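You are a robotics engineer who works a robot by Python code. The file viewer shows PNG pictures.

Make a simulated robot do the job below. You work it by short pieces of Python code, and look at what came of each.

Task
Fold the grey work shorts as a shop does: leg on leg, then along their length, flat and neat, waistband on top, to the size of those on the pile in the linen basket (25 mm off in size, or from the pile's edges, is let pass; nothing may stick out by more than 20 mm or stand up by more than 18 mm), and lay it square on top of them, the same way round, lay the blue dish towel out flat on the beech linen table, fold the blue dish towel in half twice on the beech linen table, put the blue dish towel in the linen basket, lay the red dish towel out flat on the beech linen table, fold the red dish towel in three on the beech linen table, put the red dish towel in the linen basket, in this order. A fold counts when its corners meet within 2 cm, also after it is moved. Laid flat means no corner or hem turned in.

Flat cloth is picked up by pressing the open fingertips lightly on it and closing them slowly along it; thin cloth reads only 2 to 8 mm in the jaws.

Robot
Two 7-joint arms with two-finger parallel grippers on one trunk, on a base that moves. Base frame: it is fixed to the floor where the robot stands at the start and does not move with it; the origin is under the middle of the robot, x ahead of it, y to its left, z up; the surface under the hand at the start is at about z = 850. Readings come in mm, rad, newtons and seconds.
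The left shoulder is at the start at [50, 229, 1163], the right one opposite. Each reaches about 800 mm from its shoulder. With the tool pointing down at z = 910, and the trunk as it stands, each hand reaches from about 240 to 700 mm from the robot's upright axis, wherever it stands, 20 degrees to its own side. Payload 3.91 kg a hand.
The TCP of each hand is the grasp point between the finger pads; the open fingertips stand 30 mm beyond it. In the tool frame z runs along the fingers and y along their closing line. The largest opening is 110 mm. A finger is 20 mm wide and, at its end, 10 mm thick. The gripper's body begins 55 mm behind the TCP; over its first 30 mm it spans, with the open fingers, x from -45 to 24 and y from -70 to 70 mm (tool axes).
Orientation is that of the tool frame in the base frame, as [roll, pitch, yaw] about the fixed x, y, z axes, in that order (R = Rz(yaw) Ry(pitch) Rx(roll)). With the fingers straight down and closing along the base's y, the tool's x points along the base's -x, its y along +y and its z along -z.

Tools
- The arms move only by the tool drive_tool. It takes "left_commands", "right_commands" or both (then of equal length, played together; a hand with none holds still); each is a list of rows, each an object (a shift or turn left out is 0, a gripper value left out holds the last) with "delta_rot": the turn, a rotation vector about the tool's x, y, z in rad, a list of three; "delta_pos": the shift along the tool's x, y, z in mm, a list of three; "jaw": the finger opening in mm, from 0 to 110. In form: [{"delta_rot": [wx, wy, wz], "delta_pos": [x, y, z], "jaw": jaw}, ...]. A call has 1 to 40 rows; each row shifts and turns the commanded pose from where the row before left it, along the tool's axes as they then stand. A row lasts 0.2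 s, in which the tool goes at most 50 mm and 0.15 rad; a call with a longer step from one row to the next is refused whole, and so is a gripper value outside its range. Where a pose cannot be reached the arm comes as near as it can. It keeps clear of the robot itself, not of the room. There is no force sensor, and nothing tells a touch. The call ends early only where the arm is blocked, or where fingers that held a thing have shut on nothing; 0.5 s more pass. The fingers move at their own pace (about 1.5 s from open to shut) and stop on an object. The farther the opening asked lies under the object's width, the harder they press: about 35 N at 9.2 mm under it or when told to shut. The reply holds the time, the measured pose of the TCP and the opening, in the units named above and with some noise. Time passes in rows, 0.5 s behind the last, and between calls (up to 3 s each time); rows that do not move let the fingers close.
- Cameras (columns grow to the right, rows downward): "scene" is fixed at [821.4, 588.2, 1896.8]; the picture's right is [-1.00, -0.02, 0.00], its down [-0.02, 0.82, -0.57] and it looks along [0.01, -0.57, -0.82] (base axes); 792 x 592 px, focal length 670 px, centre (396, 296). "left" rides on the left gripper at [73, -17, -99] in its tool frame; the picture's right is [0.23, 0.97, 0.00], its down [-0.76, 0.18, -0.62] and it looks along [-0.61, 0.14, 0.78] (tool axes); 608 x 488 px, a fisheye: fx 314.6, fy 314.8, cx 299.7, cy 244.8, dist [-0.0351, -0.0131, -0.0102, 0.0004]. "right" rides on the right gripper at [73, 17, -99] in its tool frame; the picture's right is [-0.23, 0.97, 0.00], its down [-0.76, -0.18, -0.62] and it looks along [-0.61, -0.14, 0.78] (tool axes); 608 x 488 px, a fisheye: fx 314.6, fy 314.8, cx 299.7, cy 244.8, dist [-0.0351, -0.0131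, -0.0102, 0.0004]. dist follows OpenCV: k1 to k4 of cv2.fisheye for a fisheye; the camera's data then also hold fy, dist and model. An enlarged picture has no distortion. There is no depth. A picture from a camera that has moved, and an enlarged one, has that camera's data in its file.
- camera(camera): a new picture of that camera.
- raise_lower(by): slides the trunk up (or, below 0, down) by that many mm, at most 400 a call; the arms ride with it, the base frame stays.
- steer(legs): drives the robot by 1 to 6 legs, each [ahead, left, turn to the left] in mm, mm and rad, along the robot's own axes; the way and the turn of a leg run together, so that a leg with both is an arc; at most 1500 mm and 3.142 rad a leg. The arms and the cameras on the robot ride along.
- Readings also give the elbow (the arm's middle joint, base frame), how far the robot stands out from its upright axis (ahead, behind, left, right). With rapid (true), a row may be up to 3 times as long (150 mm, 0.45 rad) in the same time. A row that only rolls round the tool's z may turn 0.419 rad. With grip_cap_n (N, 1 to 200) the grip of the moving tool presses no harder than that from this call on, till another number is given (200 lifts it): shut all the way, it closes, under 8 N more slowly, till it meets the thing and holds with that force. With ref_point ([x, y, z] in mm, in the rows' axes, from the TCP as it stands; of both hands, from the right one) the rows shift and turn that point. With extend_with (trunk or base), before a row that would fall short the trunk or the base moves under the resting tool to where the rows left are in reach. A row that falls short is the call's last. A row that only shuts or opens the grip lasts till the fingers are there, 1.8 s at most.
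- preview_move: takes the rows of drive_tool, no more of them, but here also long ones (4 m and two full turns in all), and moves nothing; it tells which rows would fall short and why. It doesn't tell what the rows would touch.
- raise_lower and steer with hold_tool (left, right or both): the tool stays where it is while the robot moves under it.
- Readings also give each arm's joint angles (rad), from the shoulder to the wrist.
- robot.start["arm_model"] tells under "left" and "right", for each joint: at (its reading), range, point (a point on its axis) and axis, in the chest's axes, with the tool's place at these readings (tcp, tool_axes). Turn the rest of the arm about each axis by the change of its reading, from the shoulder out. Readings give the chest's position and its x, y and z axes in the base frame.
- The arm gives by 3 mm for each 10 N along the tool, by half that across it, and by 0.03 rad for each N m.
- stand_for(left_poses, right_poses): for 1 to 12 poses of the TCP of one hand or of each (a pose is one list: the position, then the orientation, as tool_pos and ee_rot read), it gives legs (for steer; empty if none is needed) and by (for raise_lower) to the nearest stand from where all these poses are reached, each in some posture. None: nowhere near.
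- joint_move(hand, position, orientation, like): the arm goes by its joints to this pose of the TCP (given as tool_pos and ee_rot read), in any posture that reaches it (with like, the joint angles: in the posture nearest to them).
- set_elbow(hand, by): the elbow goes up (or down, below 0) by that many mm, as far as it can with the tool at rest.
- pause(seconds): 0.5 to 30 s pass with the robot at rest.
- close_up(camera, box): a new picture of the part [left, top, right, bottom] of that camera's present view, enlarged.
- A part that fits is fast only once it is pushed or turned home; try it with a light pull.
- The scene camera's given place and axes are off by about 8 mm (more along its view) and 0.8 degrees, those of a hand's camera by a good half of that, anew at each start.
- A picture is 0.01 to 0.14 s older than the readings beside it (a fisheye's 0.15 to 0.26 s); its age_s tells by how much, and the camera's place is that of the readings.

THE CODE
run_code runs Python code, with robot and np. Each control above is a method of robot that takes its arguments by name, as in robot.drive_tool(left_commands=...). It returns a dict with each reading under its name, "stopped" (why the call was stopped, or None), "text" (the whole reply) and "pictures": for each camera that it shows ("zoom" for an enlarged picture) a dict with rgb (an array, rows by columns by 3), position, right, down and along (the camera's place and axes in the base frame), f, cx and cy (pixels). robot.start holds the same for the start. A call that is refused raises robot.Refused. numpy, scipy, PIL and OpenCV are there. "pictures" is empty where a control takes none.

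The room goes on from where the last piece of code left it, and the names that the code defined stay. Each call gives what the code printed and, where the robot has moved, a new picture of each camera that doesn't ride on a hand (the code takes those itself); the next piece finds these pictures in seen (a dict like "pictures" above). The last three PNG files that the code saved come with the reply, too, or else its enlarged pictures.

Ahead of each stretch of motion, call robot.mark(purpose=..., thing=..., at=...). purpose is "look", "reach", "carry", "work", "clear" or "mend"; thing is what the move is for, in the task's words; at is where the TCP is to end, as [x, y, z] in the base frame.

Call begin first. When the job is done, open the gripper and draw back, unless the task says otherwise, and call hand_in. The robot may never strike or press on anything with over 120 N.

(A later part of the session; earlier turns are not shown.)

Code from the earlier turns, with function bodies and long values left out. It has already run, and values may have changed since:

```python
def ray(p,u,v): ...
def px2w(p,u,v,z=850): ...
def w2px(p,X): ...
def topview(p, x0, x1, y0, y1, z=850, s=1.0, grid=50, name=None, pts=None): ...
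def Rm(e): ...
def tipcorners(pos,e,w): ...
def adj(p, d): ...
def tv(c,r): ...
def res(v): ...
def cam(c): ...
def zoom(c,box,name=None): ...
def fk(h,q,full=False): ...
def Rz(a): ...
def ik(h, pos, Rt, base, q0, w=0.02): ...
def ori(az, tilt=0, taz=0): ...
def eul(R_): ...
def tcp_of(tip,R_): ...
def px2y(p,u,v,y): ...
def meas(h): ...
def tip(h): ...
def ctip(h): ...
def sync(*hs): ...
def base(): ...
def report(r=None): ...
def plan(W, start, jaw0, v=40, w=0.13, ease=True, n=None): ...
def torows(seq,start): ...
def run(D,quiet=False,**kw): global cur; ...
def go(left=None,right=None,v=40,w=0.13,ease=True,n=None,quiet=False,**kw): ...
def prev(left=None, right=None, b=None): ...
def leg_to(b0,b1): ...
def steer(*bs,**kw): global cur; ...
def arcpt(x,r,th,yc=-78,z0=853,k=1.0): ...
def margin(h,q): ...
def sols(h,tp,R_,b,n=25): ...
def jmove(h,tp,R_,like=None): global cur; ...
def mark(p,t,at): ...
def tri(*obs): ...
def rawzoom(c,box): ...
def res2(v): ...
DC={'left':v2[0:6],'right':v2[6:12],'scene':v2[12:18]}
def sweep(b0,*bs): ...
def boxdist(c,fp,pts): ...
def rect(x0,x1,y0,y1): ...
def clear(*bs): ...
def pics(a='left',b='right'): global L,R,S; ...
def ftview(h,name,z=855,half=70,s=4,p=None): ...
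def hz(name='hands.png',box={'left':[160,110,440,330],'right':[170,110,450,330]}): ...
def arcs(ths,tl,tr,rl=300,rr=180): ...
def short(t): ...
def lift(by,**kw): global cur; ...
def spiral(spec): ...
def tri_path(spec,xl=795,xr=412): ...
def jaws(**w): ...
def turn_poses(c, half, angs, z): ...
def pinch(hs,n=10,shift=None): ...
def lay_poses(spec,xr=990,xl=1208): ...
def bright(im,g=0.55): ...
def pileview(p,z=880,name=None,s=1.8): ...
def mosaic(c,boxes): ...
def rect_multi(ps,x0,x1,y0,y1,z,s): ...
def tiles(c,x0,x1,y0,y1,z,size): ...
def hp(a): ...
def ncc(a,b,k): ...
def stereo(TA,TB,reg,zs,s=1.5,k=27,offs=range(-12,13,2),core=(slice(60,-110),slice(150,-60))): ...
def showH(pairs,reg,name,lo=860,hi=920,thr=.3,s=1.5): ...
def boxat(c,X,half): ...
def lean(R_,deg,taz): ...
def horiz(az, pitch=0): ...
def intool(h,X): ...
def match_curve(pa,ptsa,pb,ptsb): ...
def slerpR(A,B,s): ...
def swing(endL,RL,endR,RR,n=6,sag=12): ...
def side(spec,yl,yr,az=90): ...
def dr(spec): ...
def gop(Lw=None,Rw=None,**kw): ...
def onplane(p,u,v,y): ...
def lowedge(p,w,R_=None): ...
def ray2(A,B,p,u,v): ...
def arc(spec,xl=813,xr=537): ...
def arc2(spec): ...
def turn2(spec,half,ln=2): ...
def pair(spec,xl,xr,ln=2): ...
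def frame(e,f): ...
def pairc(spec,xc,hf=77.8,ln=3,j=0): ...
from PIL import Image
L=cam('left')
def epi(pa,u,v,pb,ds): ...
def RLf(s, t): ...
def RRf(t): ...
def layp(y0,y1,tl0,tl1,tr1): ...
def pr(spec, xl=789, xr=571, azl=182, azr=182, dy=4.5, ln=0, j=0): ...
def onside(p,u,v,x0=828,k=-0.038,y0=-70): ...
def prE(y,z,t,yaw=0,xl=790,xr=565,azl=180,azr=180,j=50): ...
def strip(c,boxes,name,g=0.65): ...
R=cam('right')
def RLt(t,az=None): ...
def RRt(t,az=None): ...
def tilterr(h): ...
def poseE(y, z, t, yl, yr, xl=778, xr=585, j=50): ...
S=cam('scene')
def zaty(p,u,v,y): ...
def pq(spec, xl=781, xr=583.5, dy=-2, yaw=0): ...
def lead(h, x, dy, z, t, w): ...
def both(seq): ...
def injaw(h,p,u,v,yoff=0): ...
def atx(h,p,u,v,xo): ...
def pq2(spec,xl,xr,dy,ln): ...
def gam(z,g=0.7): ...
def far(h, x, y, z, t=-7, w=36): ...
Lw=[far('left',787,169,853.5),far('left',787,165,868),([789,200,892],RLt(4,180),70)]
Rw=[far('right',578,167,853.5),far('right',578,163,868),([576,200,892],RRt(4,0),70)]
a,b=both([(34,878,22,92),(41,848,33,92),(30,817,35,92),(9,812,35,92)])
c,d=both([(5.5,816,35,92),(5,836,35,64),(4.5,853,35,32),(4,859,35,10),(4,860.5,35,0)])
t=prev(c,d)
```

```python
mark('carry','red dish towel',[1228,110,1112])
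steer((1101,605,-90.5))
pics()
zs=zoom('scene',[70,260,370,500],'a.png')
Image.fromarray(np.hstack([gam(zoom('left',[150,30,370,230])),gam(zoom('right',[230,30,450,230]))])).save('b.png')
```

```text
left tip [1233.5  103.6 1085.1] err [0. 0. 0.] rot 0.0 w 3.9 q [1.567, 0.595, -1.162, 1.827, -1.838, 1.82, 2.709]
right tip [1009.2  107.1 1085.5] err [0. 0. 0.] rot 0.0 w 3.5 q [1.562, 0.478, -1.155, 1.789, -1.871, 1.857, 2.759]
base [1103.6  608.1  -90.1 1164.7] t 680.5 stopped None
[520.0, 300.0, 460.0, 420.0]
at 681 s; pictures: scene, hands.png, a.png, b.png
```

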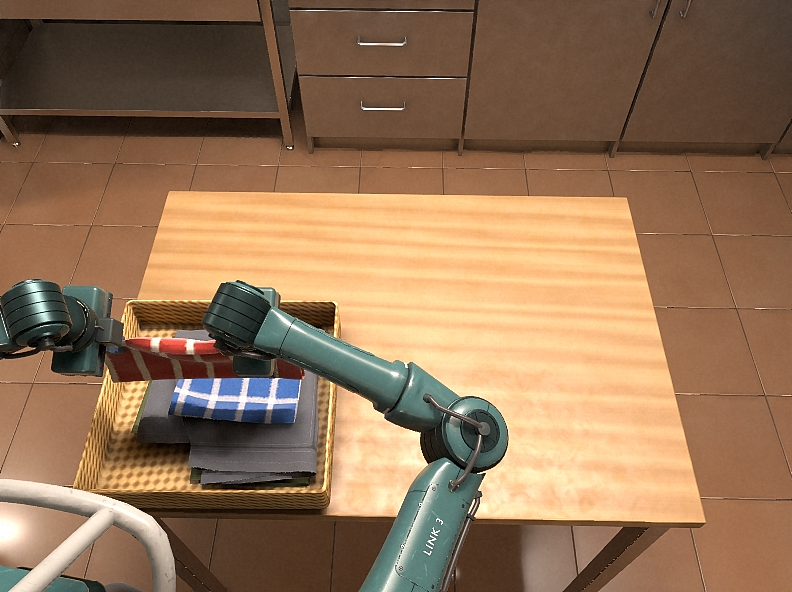

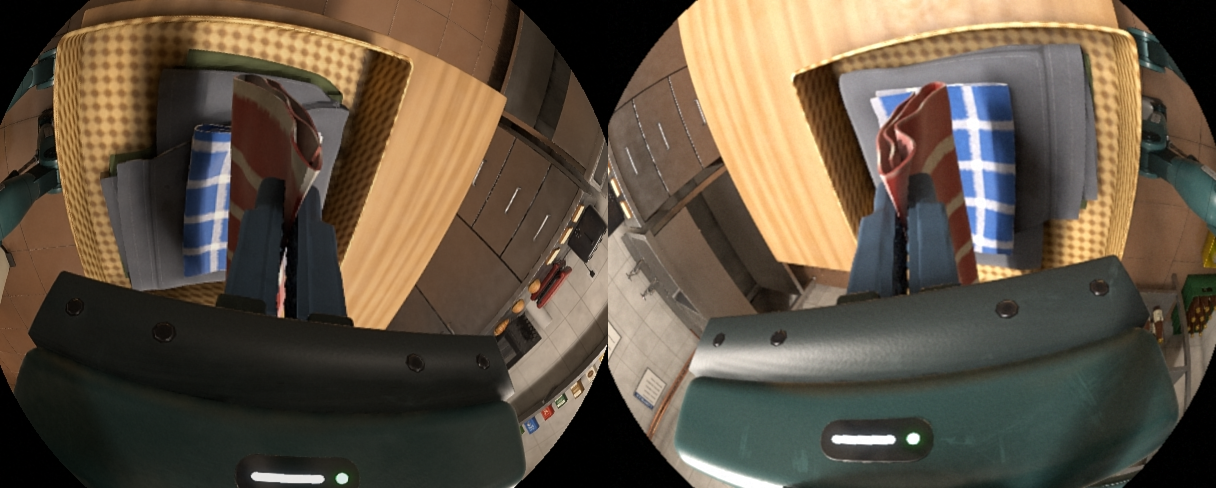

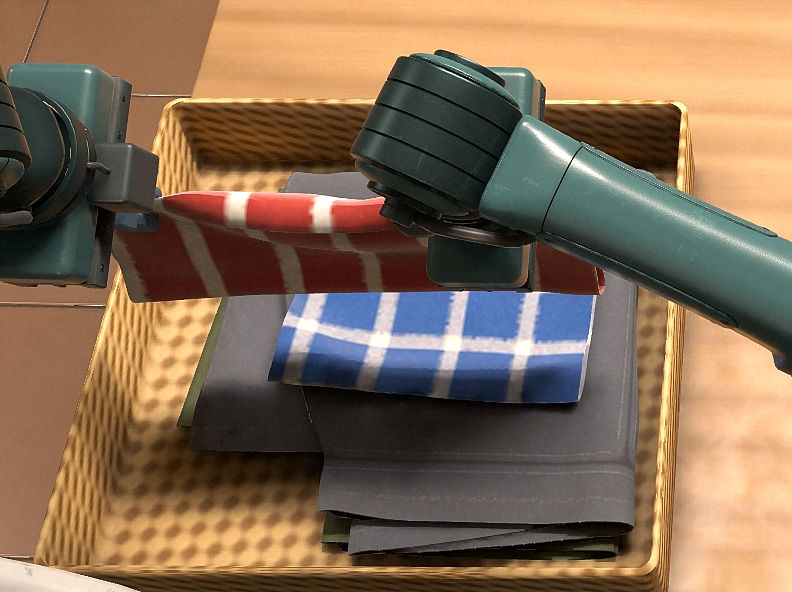

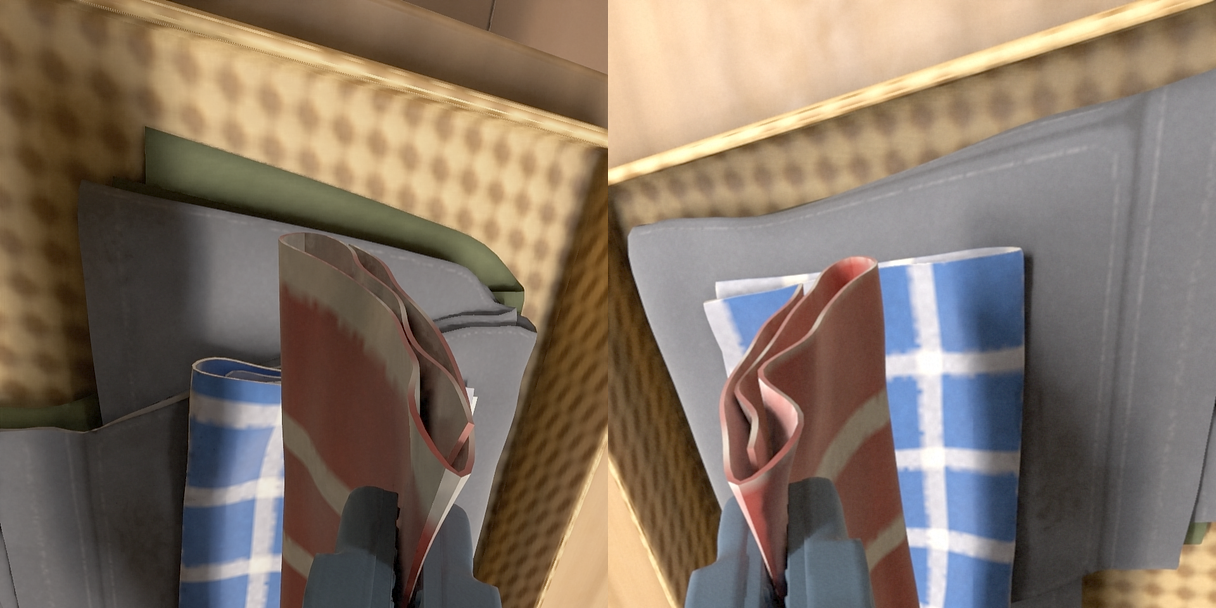

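```python
print('red L',tri((zs,130,301),(L,234,79)),'red R',tri((zs,603,293),(R,338,85)))
print('blue near L',tri((zs,270,380),(L,193,126)),'near R',tri((zs,580,402),(R,402,85)))
print('blue cross',tri((zs,524,348),(R,366,123)),tri((zs,453,344),(R,366,160)))
print('rim R',tri((zs,683,102),(R,186,72)),'rim far L',tri((zs,170,100),(L,412,62)))
Image.fromarray(np.hstack([topview(R,900,1150,-110,280,z=898,s=1.6,grid=50),topview(L,1100,1350,-110,280,z=898,s=1.6,grid=50)])).save('a.png')
```

```text
red L (array([1267.3,  110.6,  984.5]), array([2.6, 2.6])) red R (array([ 970.3,  111. , 1010.8]), array([3.7, 3.7]))
blue near L (array([1201.3,  124.3,  898.7]), array([4.2, 4.2])) near R (array([992.1, 141.2, 918.1]), array([2.9, 2.9]))
blue cross (array([1031.4,  102.2,  916. ]), array([1., 1.])) (array([1082.7,   90.8,  895.4]), array([0.5, 0.5]))
rim R (array([ 941.5, -112.7,  893. ]), array([0.1, 0.1])) rim far L (array([1314.4,  -94. ,  913.6]), array([0.4, 0.4]))
at 681 s; pictures: a.png
```

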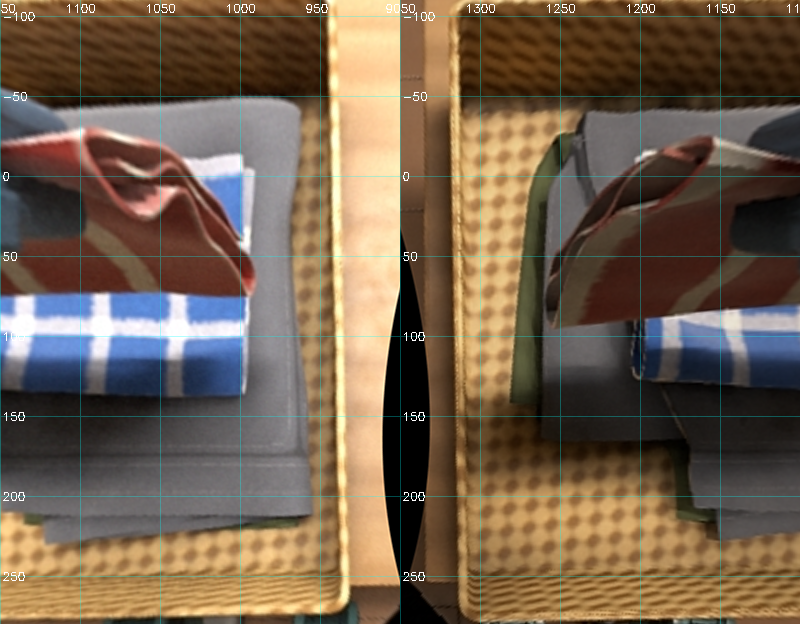

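```python
mark('carry','red dish towel',[1228,132,950])
sp=[(50,1062,25),(0,1024,28),(6,1008,29),(26,994,31),(52,972,33),(80,948,35),(103,932,36),(114,926,36)]
Lw,Rw=pq2(sp[:2],1229,1004.5,-4,0)
a,b=pq2(sp[2:],1229,1004.5,-4,0)
t=prev(Lw+a,Rw+b); print(short(t))
if 'every row' in t: go(Lw+a,Rw+b,v=17,w=0.1)
pics()
zs=zoom('scene',[70,260,370,500],'a.png')
Image.fromarray(np.hstack([gam(zoom('left',[230,50,470,250])),gam(zoom('right',[130,50,370,250]))])).save('b.png')
```

```text
every row is in reach
left tip [1229.2  112.2  925.7] err [ 0.2  0.2 -0.3] rot 0.4 w 3.9 q [1.23, 0.703, -1.4, 2.098, -2.428, 1.52, 2.927]
right tip [1005.2  116.6  925.5] err [ 0.7  0.6 -0.5] rot 0.2 w 3.5 q [1.23, 0.613, -1.412, 2.077, -2.454, 1.567, 2.964]
base [1104.2  607.8  -90.1 1164.6] t 685.5 stopped None
at 685 s; pictures: scene, hands.png, a.png, b.png
```

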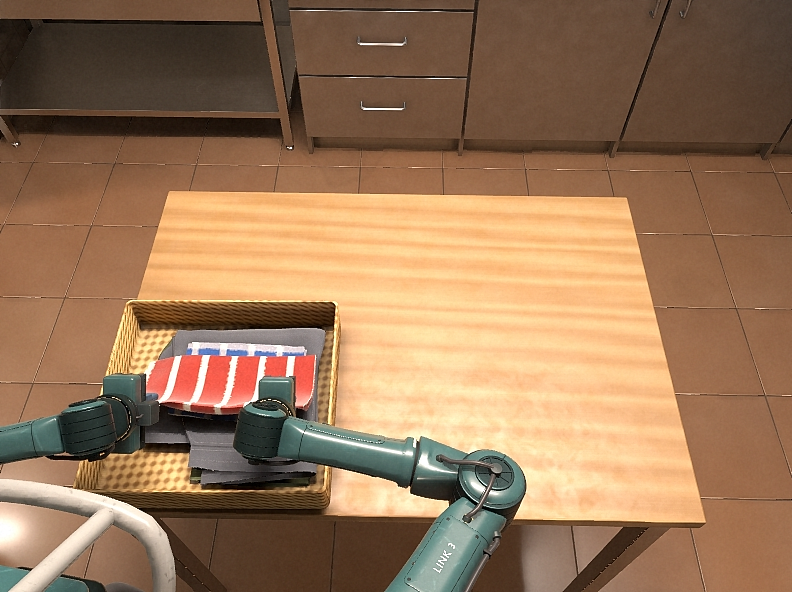

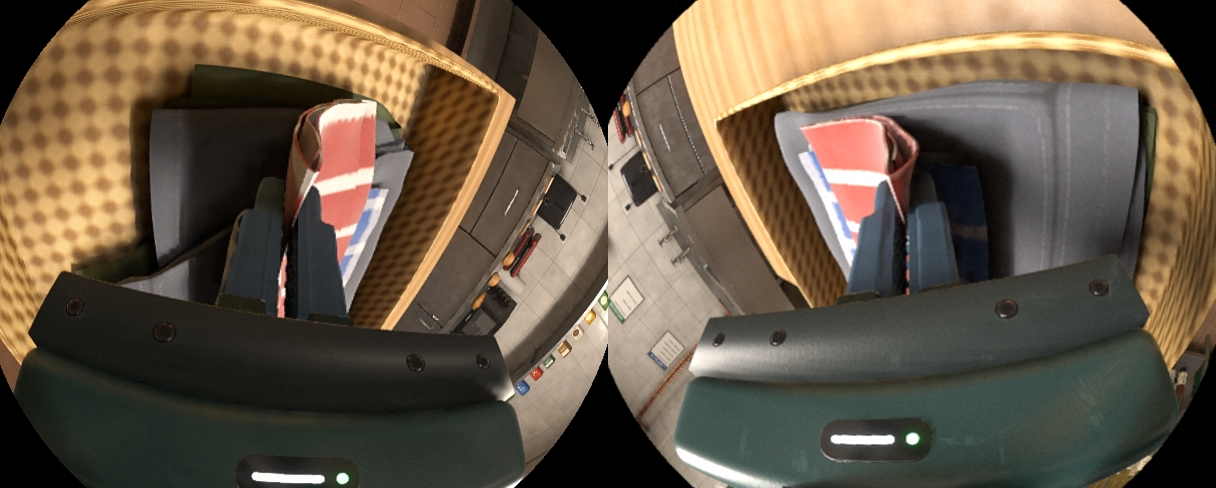

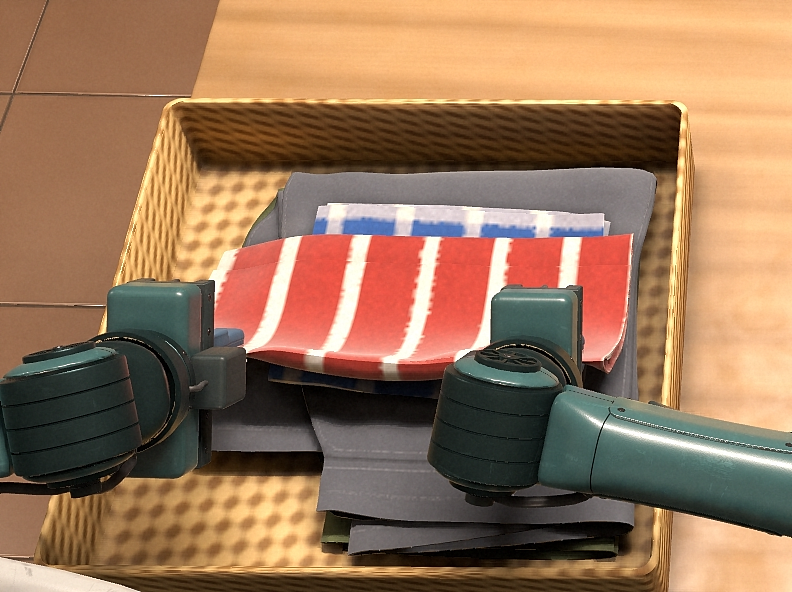

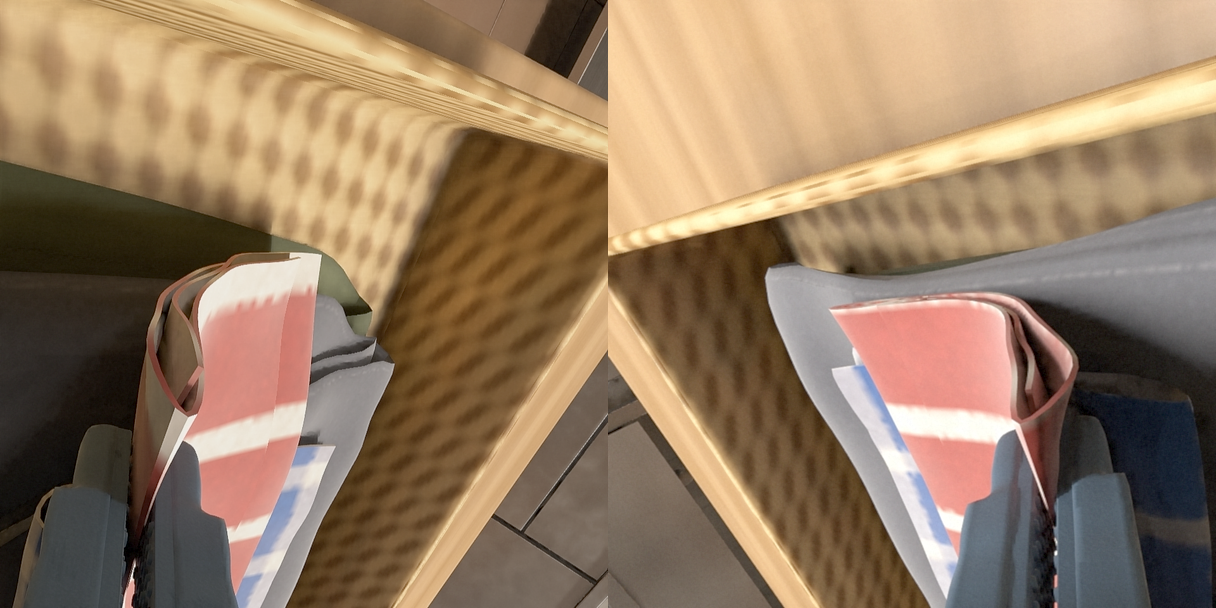

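```python
pics()
report()
import inspect
from PIL import Image
Image.fromarray(S['rgb']).save('S.png');Image.fromarray(L['rgb']).save('L.png');Image.fromarray(R['rgb']).save('R.png')
```

```text
left tip [1229.2  112.2  925.7] err [ 0.2  0.2 -0.3] rot 0.4 w 3.9 q [1.23, 0.703, -1.4, 2.098, -2.428, 1.52, 2.927]
right tip [1005.2  116.6  925.5] err [ 0.7  0.6 -0.5] rot 0.2 w 3.5 q [1.23, 0.613, -1.412, 2.077, -2.454, 1.567, 2.964]
base [1104.2  607.8  -90.1 1164.6] t 685.5 stopped None
at 685 s; pictures: S.png, L.png, R.png
```

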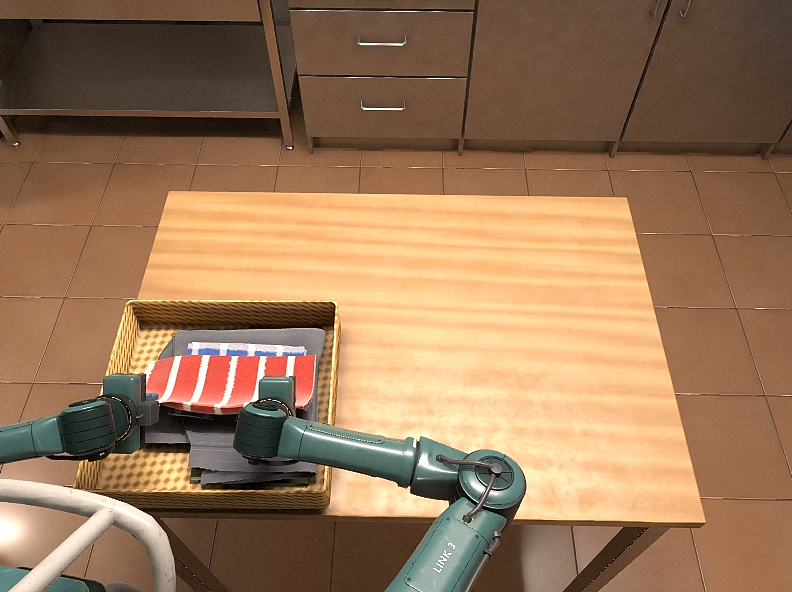

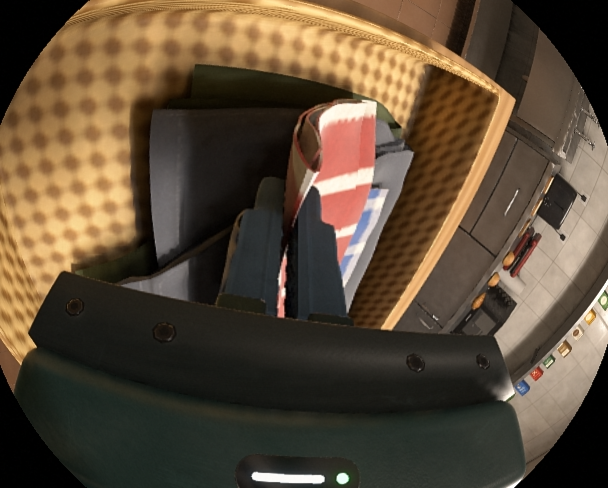

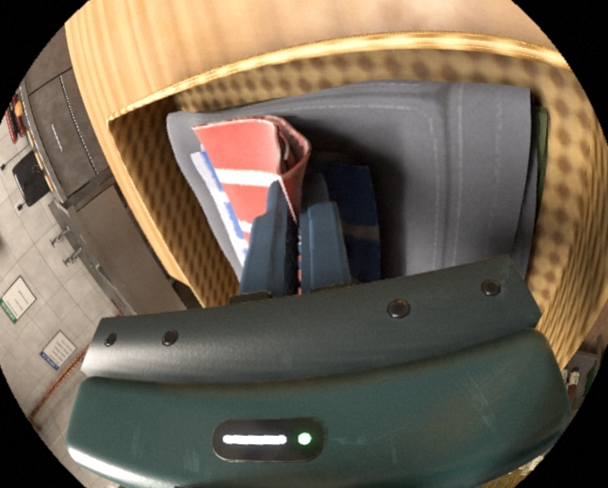

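```python
zl=zoom('left',[270,75,420,195],'zl.png'); zr=zoom('right',[175,90,325,210],'zr.png'); zs=zoom('scene',[135,320,335,440],'zs.png')
for z in (zl,zr,zs): print(z['rgb'].shape, z['f'])
```

```text
(608, 608, 3) 1068.2
(608, 608, 3) 1087.8
(592, 792, 3) 2652.2
at 685 s; pictures: zl.png, zr.png, zs.png
```

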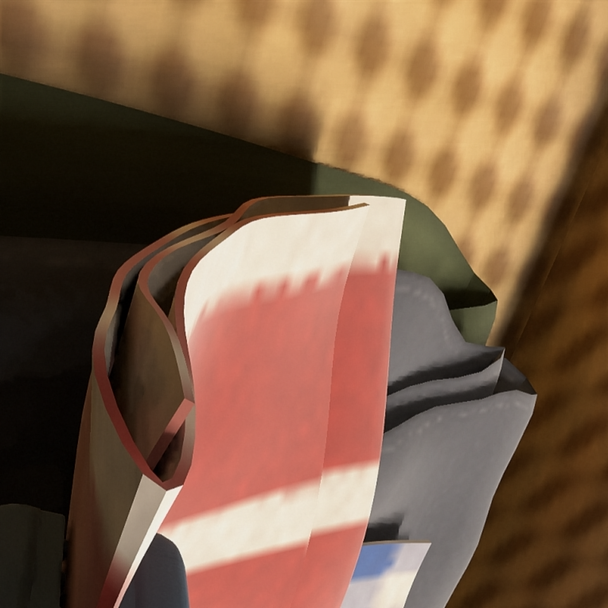

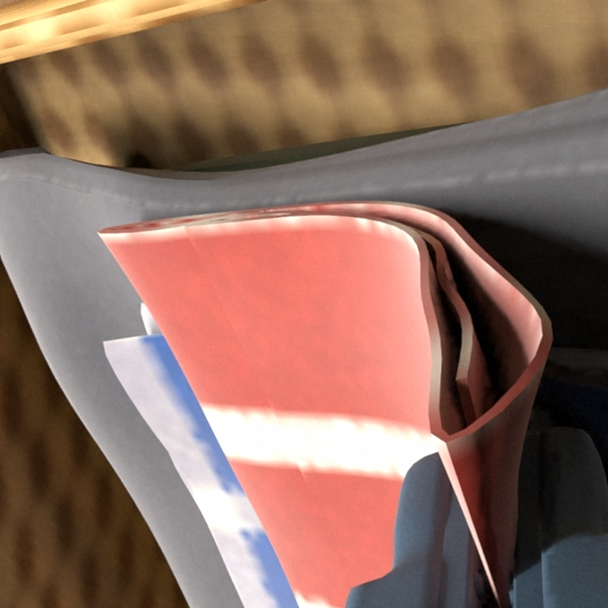

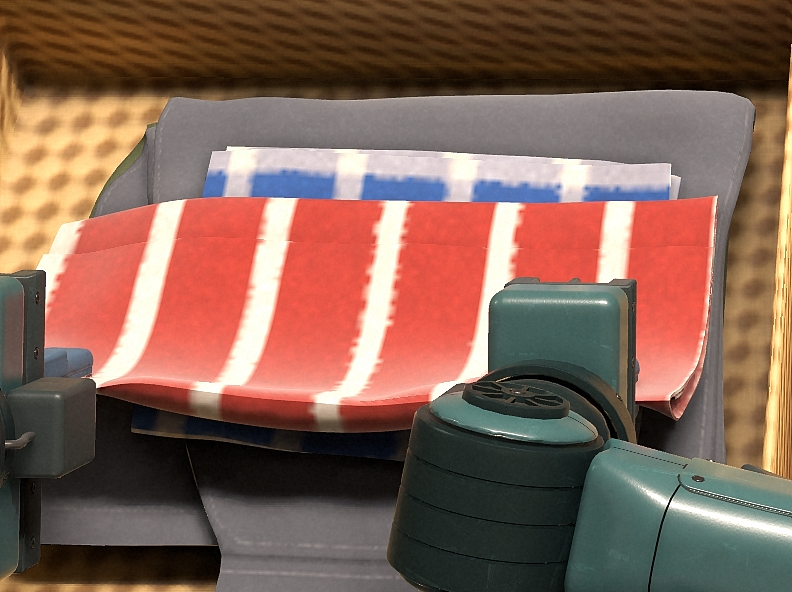

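```python
print('scene')
for nm,a,b,z in [('R',(716,197),(712,248),897),('mid',(400,201),(385,243),903),('L',(80,221),(55,255),893)]:
    A=px2w(zs,*a,z);B=px2w(zs,*b,z+1.5);print(nm,A.round(1),B.round(1),(B-A).round(1))
print('right cam')
for z in (893,897,901):
    A=px2w(zr,99,233,z);B=px2w(zr,189,226,z+1.5);print(z,A.round(1),B.round(1),(B-A).round(1))
print('left cam')
for z in (880,888,895):
    A=px2w(zl,405,199,z);B=px2w(zl,368,205,z+1.5);print(z,A.round(1),B.round(1),(B-A).round(1))
print(tri((zs,716,197),(zr,99,233)),tri((zs,712,248),(zr,189,226)))
print(tri((zs,80,221),(zl,405,199)))
import cv2
def enh(z,box,s,name):
    im=z['rgb'][box[1]:box[3],box[0]:box[2]]
    im=cv2.resize(im,None,fx=s,fy=s,interpolation=cv2.INTER_CUBIC).astype(np.float32)
    bl=cv2.GaussianBlur(im,(0,0),6*s/2)
    Image.fromarray(np.clip(bl+(im-bl)*4,0,255).astype(np.uint8)).save(name)
enh(zs,(20,170,740,330),1.5,'e1.png'); enh(zr,(80,180,480,520),2,'e2.png')
```

```text
scene
R [969.1   4.1 897. ] [968.4  30.4 898.5] [-0.6 26.3  1.5]
mid [1105.6   11.7  903. ] [1108.4   33.4  904.5] [ 2.8 21.7  1.5]
L [1247.    18.1  893. ] [1253.4   35.9  894.5] [ 6.4 17.9  1.5]
right cam
893 [980.7  -7.6 893. ] [979.   24.8 894.5] [-1.8 32.4  1.5]
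897 [979.2  -1.  897. ] [977.5  30.5 898.5] [-1.7 31.5  1.5]
901 [977.8   5.6 901. ] [976.1  36.2 902.5] [-1.7 30.5  1.5]
left cam
880 [1268.6   14.9  880. ] [1267.4   26.3  881.5] [-1.2 11.4  1.5]
888 [1270.5   25.1  888. ] [1269.4   36.   889.5] [-1.1 10.9  1.5]
895 [1272.1   34.   895. ] [1271.1   44.4  896.5] [-1.  10.4  1.5]
(array([972.5,   8.6, 903.2]), array([4.5, 4.5])) (array([972.4,  32.7, 900.8]), array([4.4, 4.4]))
(array([1262.9,   -2.3,  862.8]), array([3.8, 3.8]))
at 685 s; pictures: e1.png, e2.png
```

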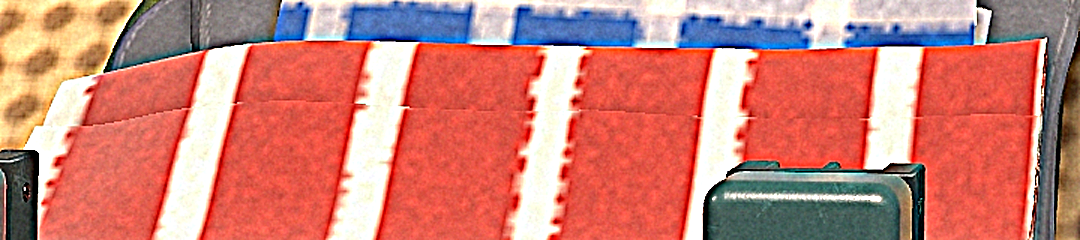

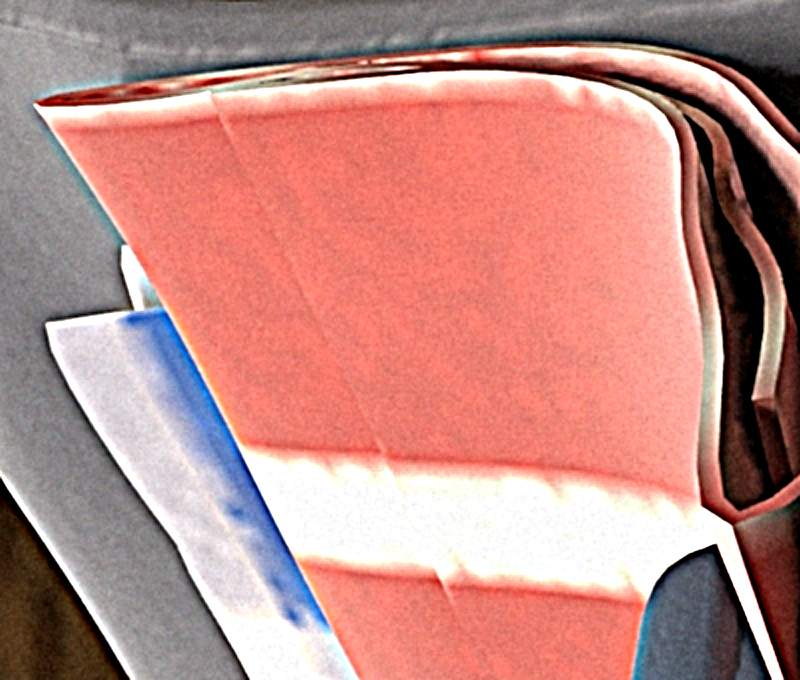

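```python
zs0,zl0,zr0=zs,zl,zr
Lw,Rw=pq2([(116,928,36,20),(116,928,36,22),(138,932,32,22),(160,940,24,22),(168,965,16,22),(160,1000,12,22)],1229,1004.5,-4,0)
print(short(prev(Lw,Rw)))
mark('clear','red dish towel',[1004.5,162,1000])
jaws(left=18,right=18)
Lw,Rw=pq2([(122,930,35,22),(138,932,32,22),(160,940,24,22),(168,965,16,22),(160,1000,12,22)],1229,1004.5,-4,0)
gop(Lw,Rw,v=14,w=0.08)
pics()
zs=zoom('scene',[115,305,355,485],'zs.png')
```

```text
every row is in reach
left tip [1229.3  158.   999.8] err [ 0.3 -0.  -0.2] rot 0.3 w 22.1 q [1.403, 0.637, -1.204, 1.969, -1.805, 1.801, 2.822]
right tip [1004.7  161.7 1000.2] err [ 0.2 -0.3  0.2] rot 0.3 w 21.4 q [1.417, 0.55, -1.225, 1.941, -1.812, 1.819, 2.873]
base [1104.1  607.9  -90.1 1164.1] t 689.0 stopped None
at 689 s; pictures: scene, hands.png, zs.png
```

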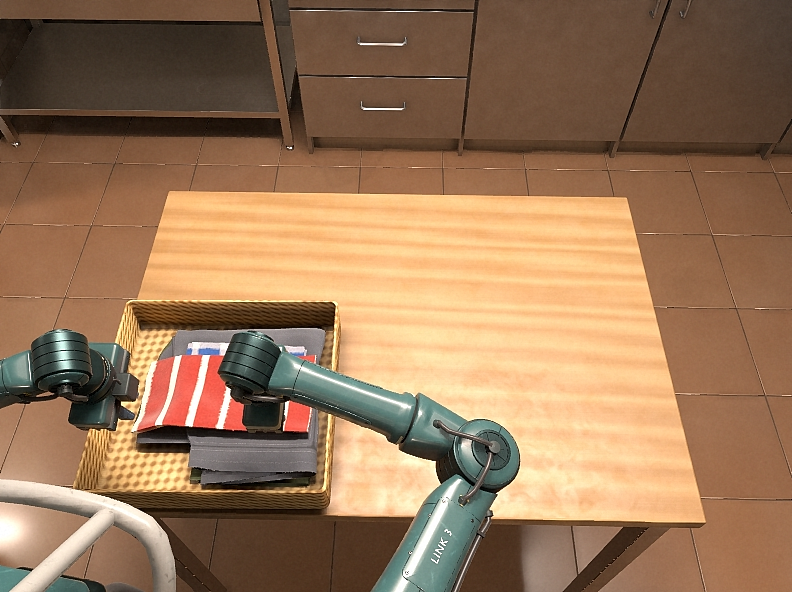

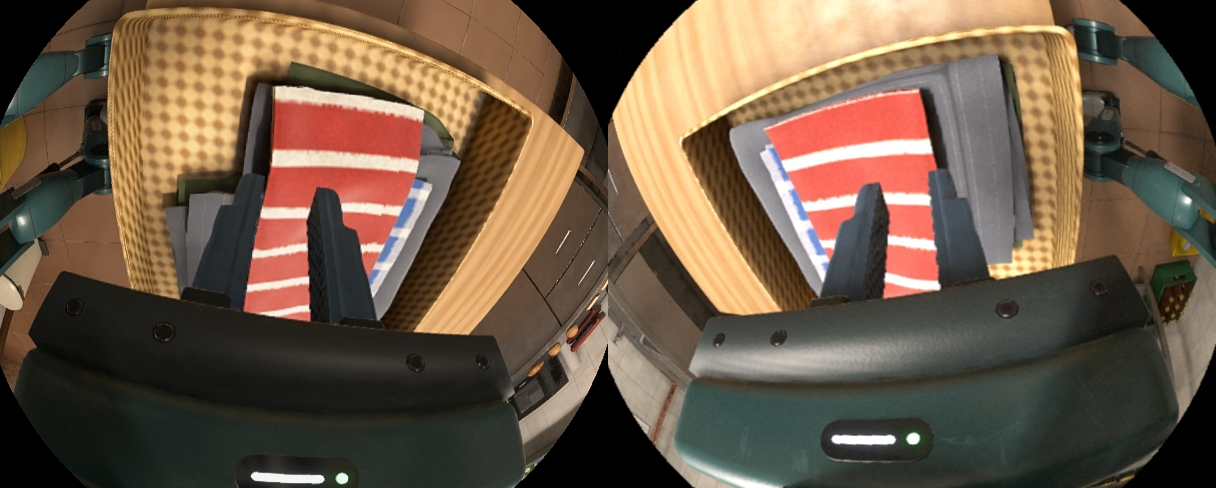

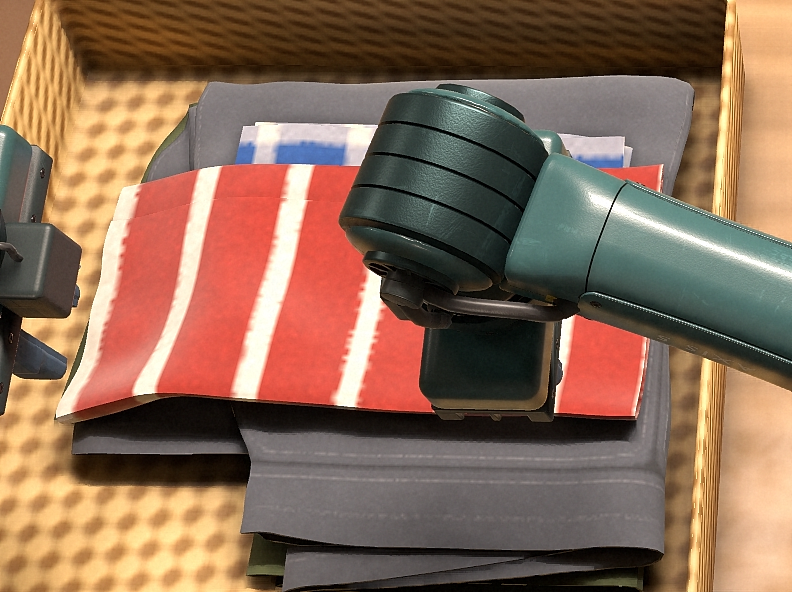

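```python
zl=zoom('left',[262,55,442,190],'zl.png'); zr=zoom('right',[148,55,338,195],'zr.png')
enh(zs,(40,140,400,440),2.2,'e1.png')
```

```text
at 689 s; pictures: zl.png, zr.png, e1.png
```

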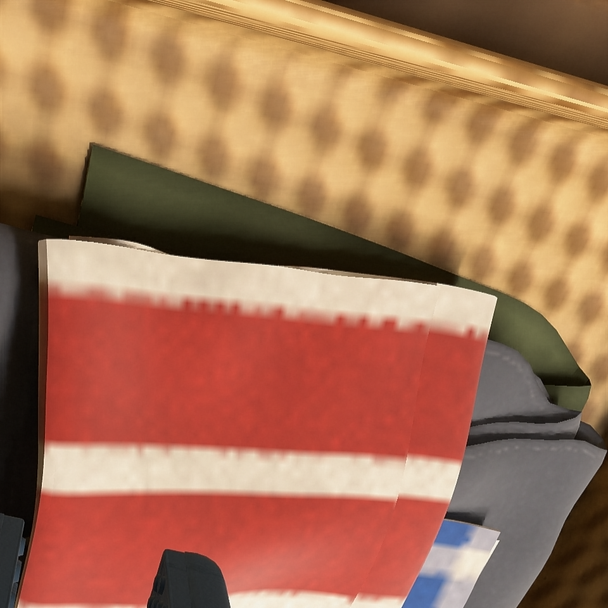

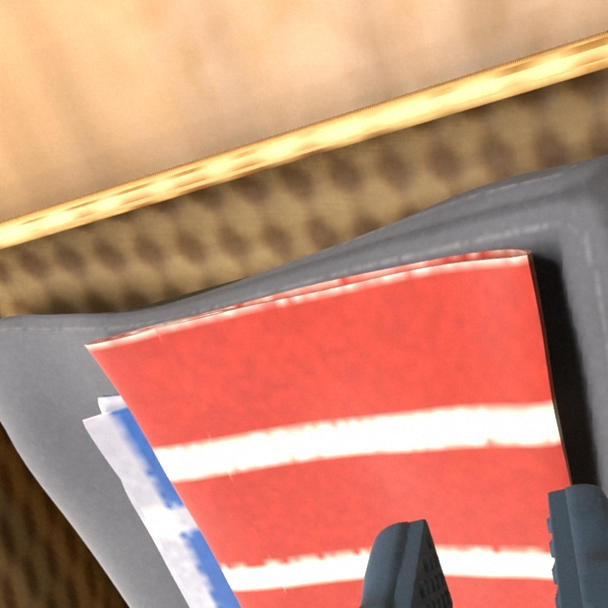

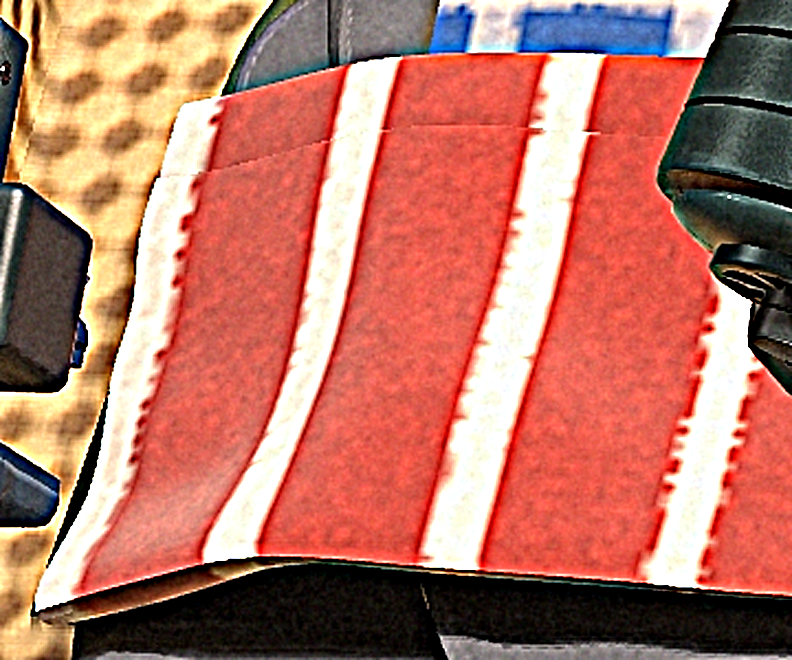

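```python
enh(zr,(70,230,400,600),2.4,'e2.png')
enh(zl,(20,215,520,520),1.8,'e3.png')
def e2z(u,v,box=(40,140),s=2.2): return box[0]+u/s,box[1]+v/s
print('L far crease corner',tri((zs,*e2z(180,103)),(zl,496,297)))
print('L hem corner',tri((zs,*e2z(157,178)),(zl,436,285)))
print('L wrap corner',tri((zs,*e2z(35,610)),(zl,46,240)))
print('R far crease corner',tri((zs,662,165),(zr,85,346)),tri((zr0,99,233),(zr,85,346)))
print('R wrap corner',tri((zs,637,417),(zr,529,252)))
for z in (865,870,875,880):
    A=px2w(zl,496,297,z);B=px2w(zl,436,285,z+1.5);print(z,A.round(1),B.round(1),(B-A).round(1))
for nm,a,b,z in [('s2',(400,57),(385,128),897),('s3',(602,55),(587,131),903),('L',(180,103),(157,178),870)]:
    A=px2w(zs,*e2z(*a),z);B=px2w(zs,*e2z(*b),z+1.5);print(nm,A.round(1),B.round(1),(B-A).round(1))
```

```text
L far crease corner (array([1264.4,    4.4,  865.3]), array([0.3, 0.3]))
L hem corner (array([1264.4,   27. ,  866.8]), array([1.1, 1.1]))
L wrap corner (array([1258.1,  150.7,  889.4]), array([2.5, 2.5]))
R far crease corner (array([972.5,   4.6, 896.6]), array([3.6, 3.6])) (array([975.3,  13. , 905.5]), array([0.8, 0.8]))
R wrap corner (array([966. , 162.6, 933.7]), array([2.3, 2.3]))
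865 [1264.3    4.6  865. ] [1264.2   28.1  866.5] [-0.1 23.5  1.5]
870 [1265.1    8.3  870. ] [1265.    31.4  871.5] [-0.1 23.1  1.5]
875 [1265.8   12.1  875. ] [1265.7   34.7  876.5] [-0.1 22.6  1.5]
880 [1266.5   15.9  880. ] [1266.5   38.1  881.5] [-0.1 22.2  1.5]
s2 [1201.2    8.5  897. ] [1200.3   28.8  898.5] [-0.9 20.3  1.5]
s3 [1150.8   10.7  903. ] [1150.2   32.3  904.5] [-0.6 21.5  1.5]
L [1262.6    6.7  870. ] [1262.8   28.3  871.5] [ 0.2 21.7  1.5]
at 689 s; pictures: e2.png, e3.png
```

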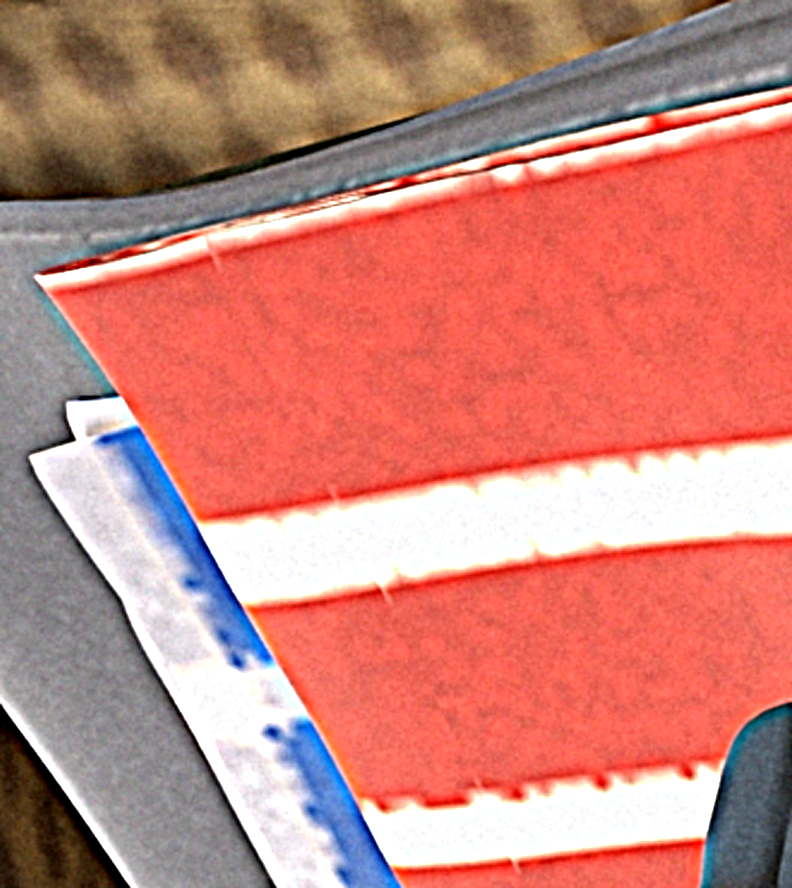

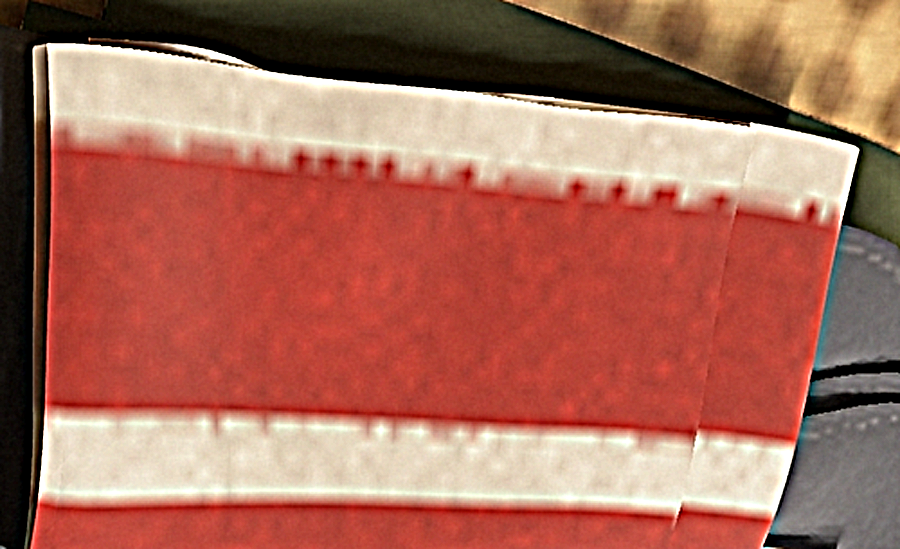

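```python
def ez(u,v,box,s): return box[0]+u/s,box[1]+v/s
for z in (895,900,905):
    A=px2w(zr,*ez(34,275,(70,230),2.4),z);B=px2w(zr,*ez(208,238,(70,230),2.4),z+1.5);W=px2w(zr,529,252,z+8);print(z,A.round(1),B.round(1),(B-A).round(1),W.round(1))
    A=px2w(zr,*ez(200,522,(70,230),2.4),z);B=px2w(zr,*ez(337,497,(70,230),2.4),z+1.5);W=px2w(zr,553,403,z+8);print('   stripe',A.round(1),B.round(1),(B-A).round(1),W.round(1))
print('R wrap corner',tri((zs,637,417),(zr,529,252)), px2w(zs,637,417,905))
print('R stripe1 wrap',tri((zs,560,416),(zr,558,443)))
# stereo between the two hand cameras is not available; use scene + hand
print('L stripe2 wrap (outer edge)',tri((zs,*e2z(203,560)),(zl,44,445)),' inner',tri((zs,*e2z(258,556)),(zl,42,492)))
print('L stripe2 crease outer',tri((zs,*e2z(348,64)),(zl,461,460)),' inner',tri((zs,*e2z(400,57)),(zl,451,501)))
print('inner flap left',px2w(zl,69,237,886),px2w(zl,46,240,889),px2w(zl,38,240,884))
topview(zs,940,1300,-60,220,z=903,s=2.4,grid=20,name='t.png');
Image.fromarray(np.hstack([cv2.resize(L['rgb'][60:330,200:480],None,fx=2.5,fy=2.5,interpolation=cv2.INTER_CUBIC),cv2.resize(R['rgb'][60:330,120:400],None,fx=2.5,fy=2.5,interpolation=cv2.INTER_CUBIC)])).save('h2.png')
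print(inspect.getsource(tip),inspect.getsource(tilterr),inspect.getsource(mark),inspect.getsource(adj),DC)
```

```text
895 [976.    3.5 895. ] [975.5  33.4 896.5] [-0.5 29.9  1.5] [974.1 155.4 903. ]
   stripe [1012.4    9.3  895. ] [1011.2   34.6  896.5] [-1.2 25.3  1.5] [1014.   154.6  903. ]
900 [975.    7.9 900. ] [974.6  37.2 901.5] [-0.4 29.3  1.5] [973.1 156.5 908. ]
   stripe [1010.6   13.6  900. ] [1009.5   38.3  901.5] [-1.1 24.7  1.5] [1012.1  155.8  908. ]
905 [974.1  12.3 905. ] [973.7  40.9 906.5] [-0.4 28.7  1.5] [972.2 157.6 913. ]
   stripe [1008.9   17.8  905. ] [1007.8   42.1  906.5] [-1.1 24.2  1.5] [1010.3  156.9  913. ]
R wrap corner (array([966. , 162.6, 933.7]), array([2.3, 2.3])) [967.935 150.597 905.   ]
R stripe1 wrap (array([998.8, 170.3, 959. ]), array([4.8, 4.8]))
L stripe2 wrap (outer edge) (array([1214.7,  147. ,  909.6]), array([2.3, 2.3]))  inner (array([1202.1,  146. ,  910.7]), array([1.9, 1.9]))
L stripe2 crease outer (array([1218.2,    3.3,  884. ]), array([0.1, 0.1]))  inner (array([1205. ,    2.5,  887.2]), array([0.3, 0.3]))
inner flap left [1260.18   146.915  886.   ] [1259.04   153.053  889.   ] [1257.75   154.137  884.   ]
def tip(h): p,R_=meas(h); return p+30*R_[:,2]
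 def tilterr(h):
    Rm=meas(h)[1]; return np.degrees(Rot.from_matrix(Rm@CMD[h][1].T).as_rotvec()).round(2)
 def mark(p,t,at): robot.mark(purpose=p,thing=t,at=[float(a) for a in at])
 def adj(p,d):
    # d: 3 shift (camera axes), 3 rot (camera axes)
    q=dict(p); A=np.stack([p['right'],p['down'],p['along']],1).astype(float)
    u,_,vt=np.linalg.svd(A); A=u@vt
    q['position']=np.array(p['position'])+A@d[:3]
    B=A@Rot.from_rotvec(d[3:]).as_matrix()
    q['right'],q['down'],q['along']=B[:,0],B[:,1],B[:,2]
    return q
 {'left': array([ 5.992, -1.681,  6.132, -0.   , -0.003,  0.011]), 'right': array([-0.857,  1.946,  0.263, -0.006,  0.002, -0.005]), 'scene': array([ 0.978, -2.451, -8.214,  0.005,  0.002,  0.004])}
at 689 s; pictures: t.png, h2.png
```

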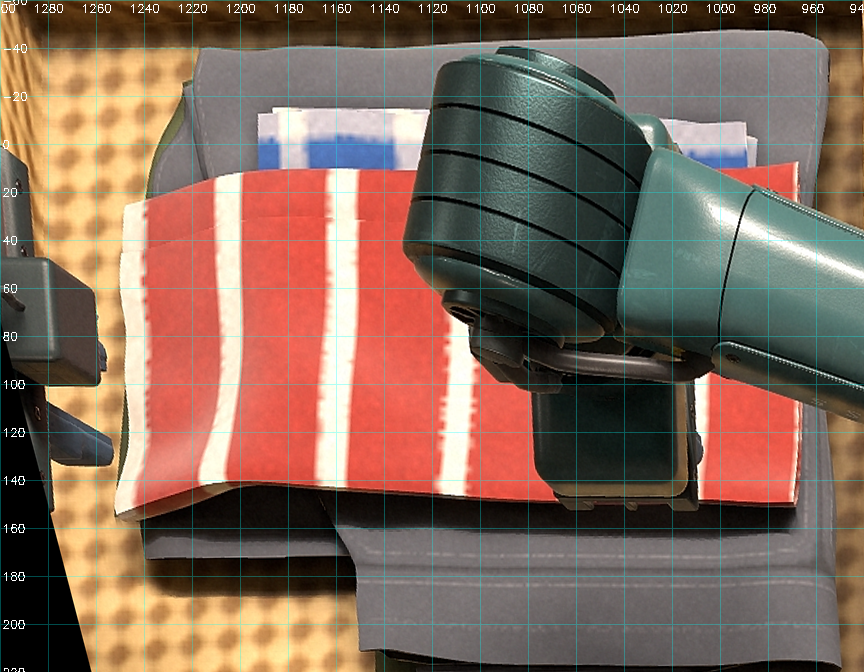

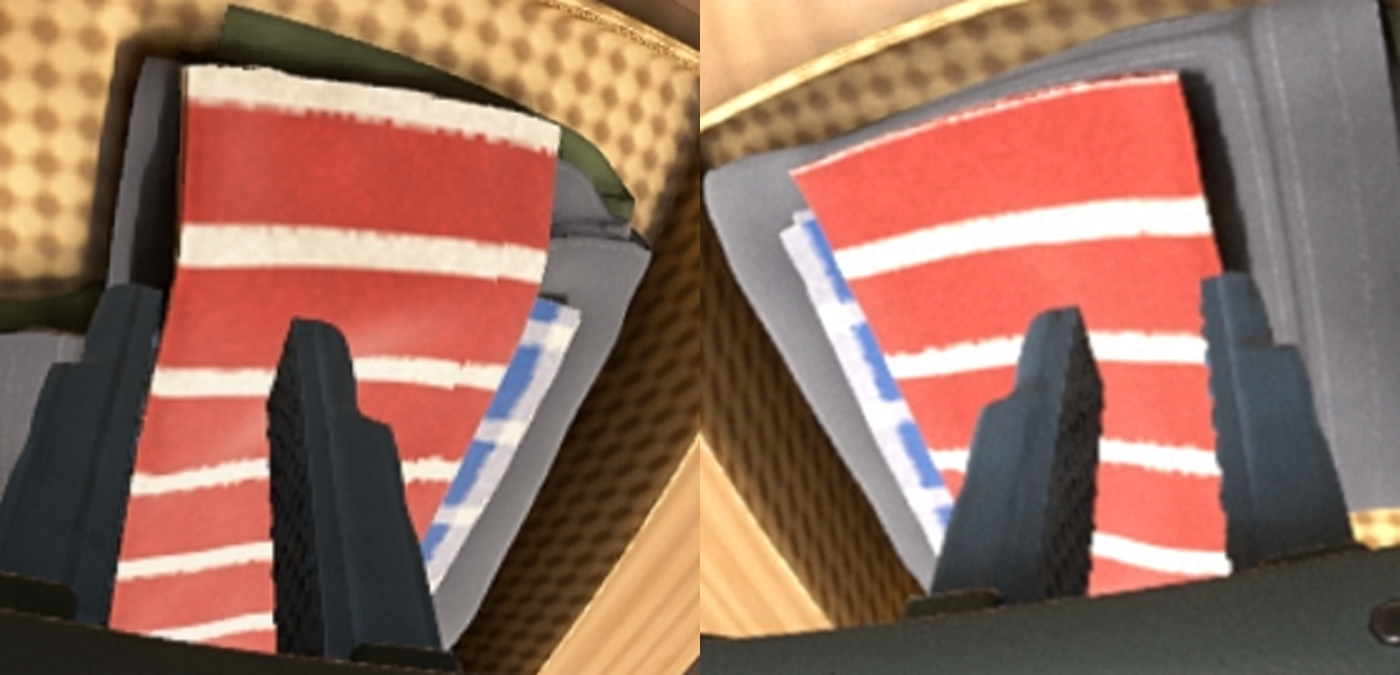

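```python
zl2=zoom('left',[330,140,450,300],'zl.png'); zr2=zoom('right',[150,125,270,295],'zr.png')
enh(zl2,(0,0,608,608),1.4,'e1.png');enh(zr2,(0,0,608,608),1.4,'e2.png')
```

```text
at 689 s; pictures: zr.png, e1.png, e2.png
```

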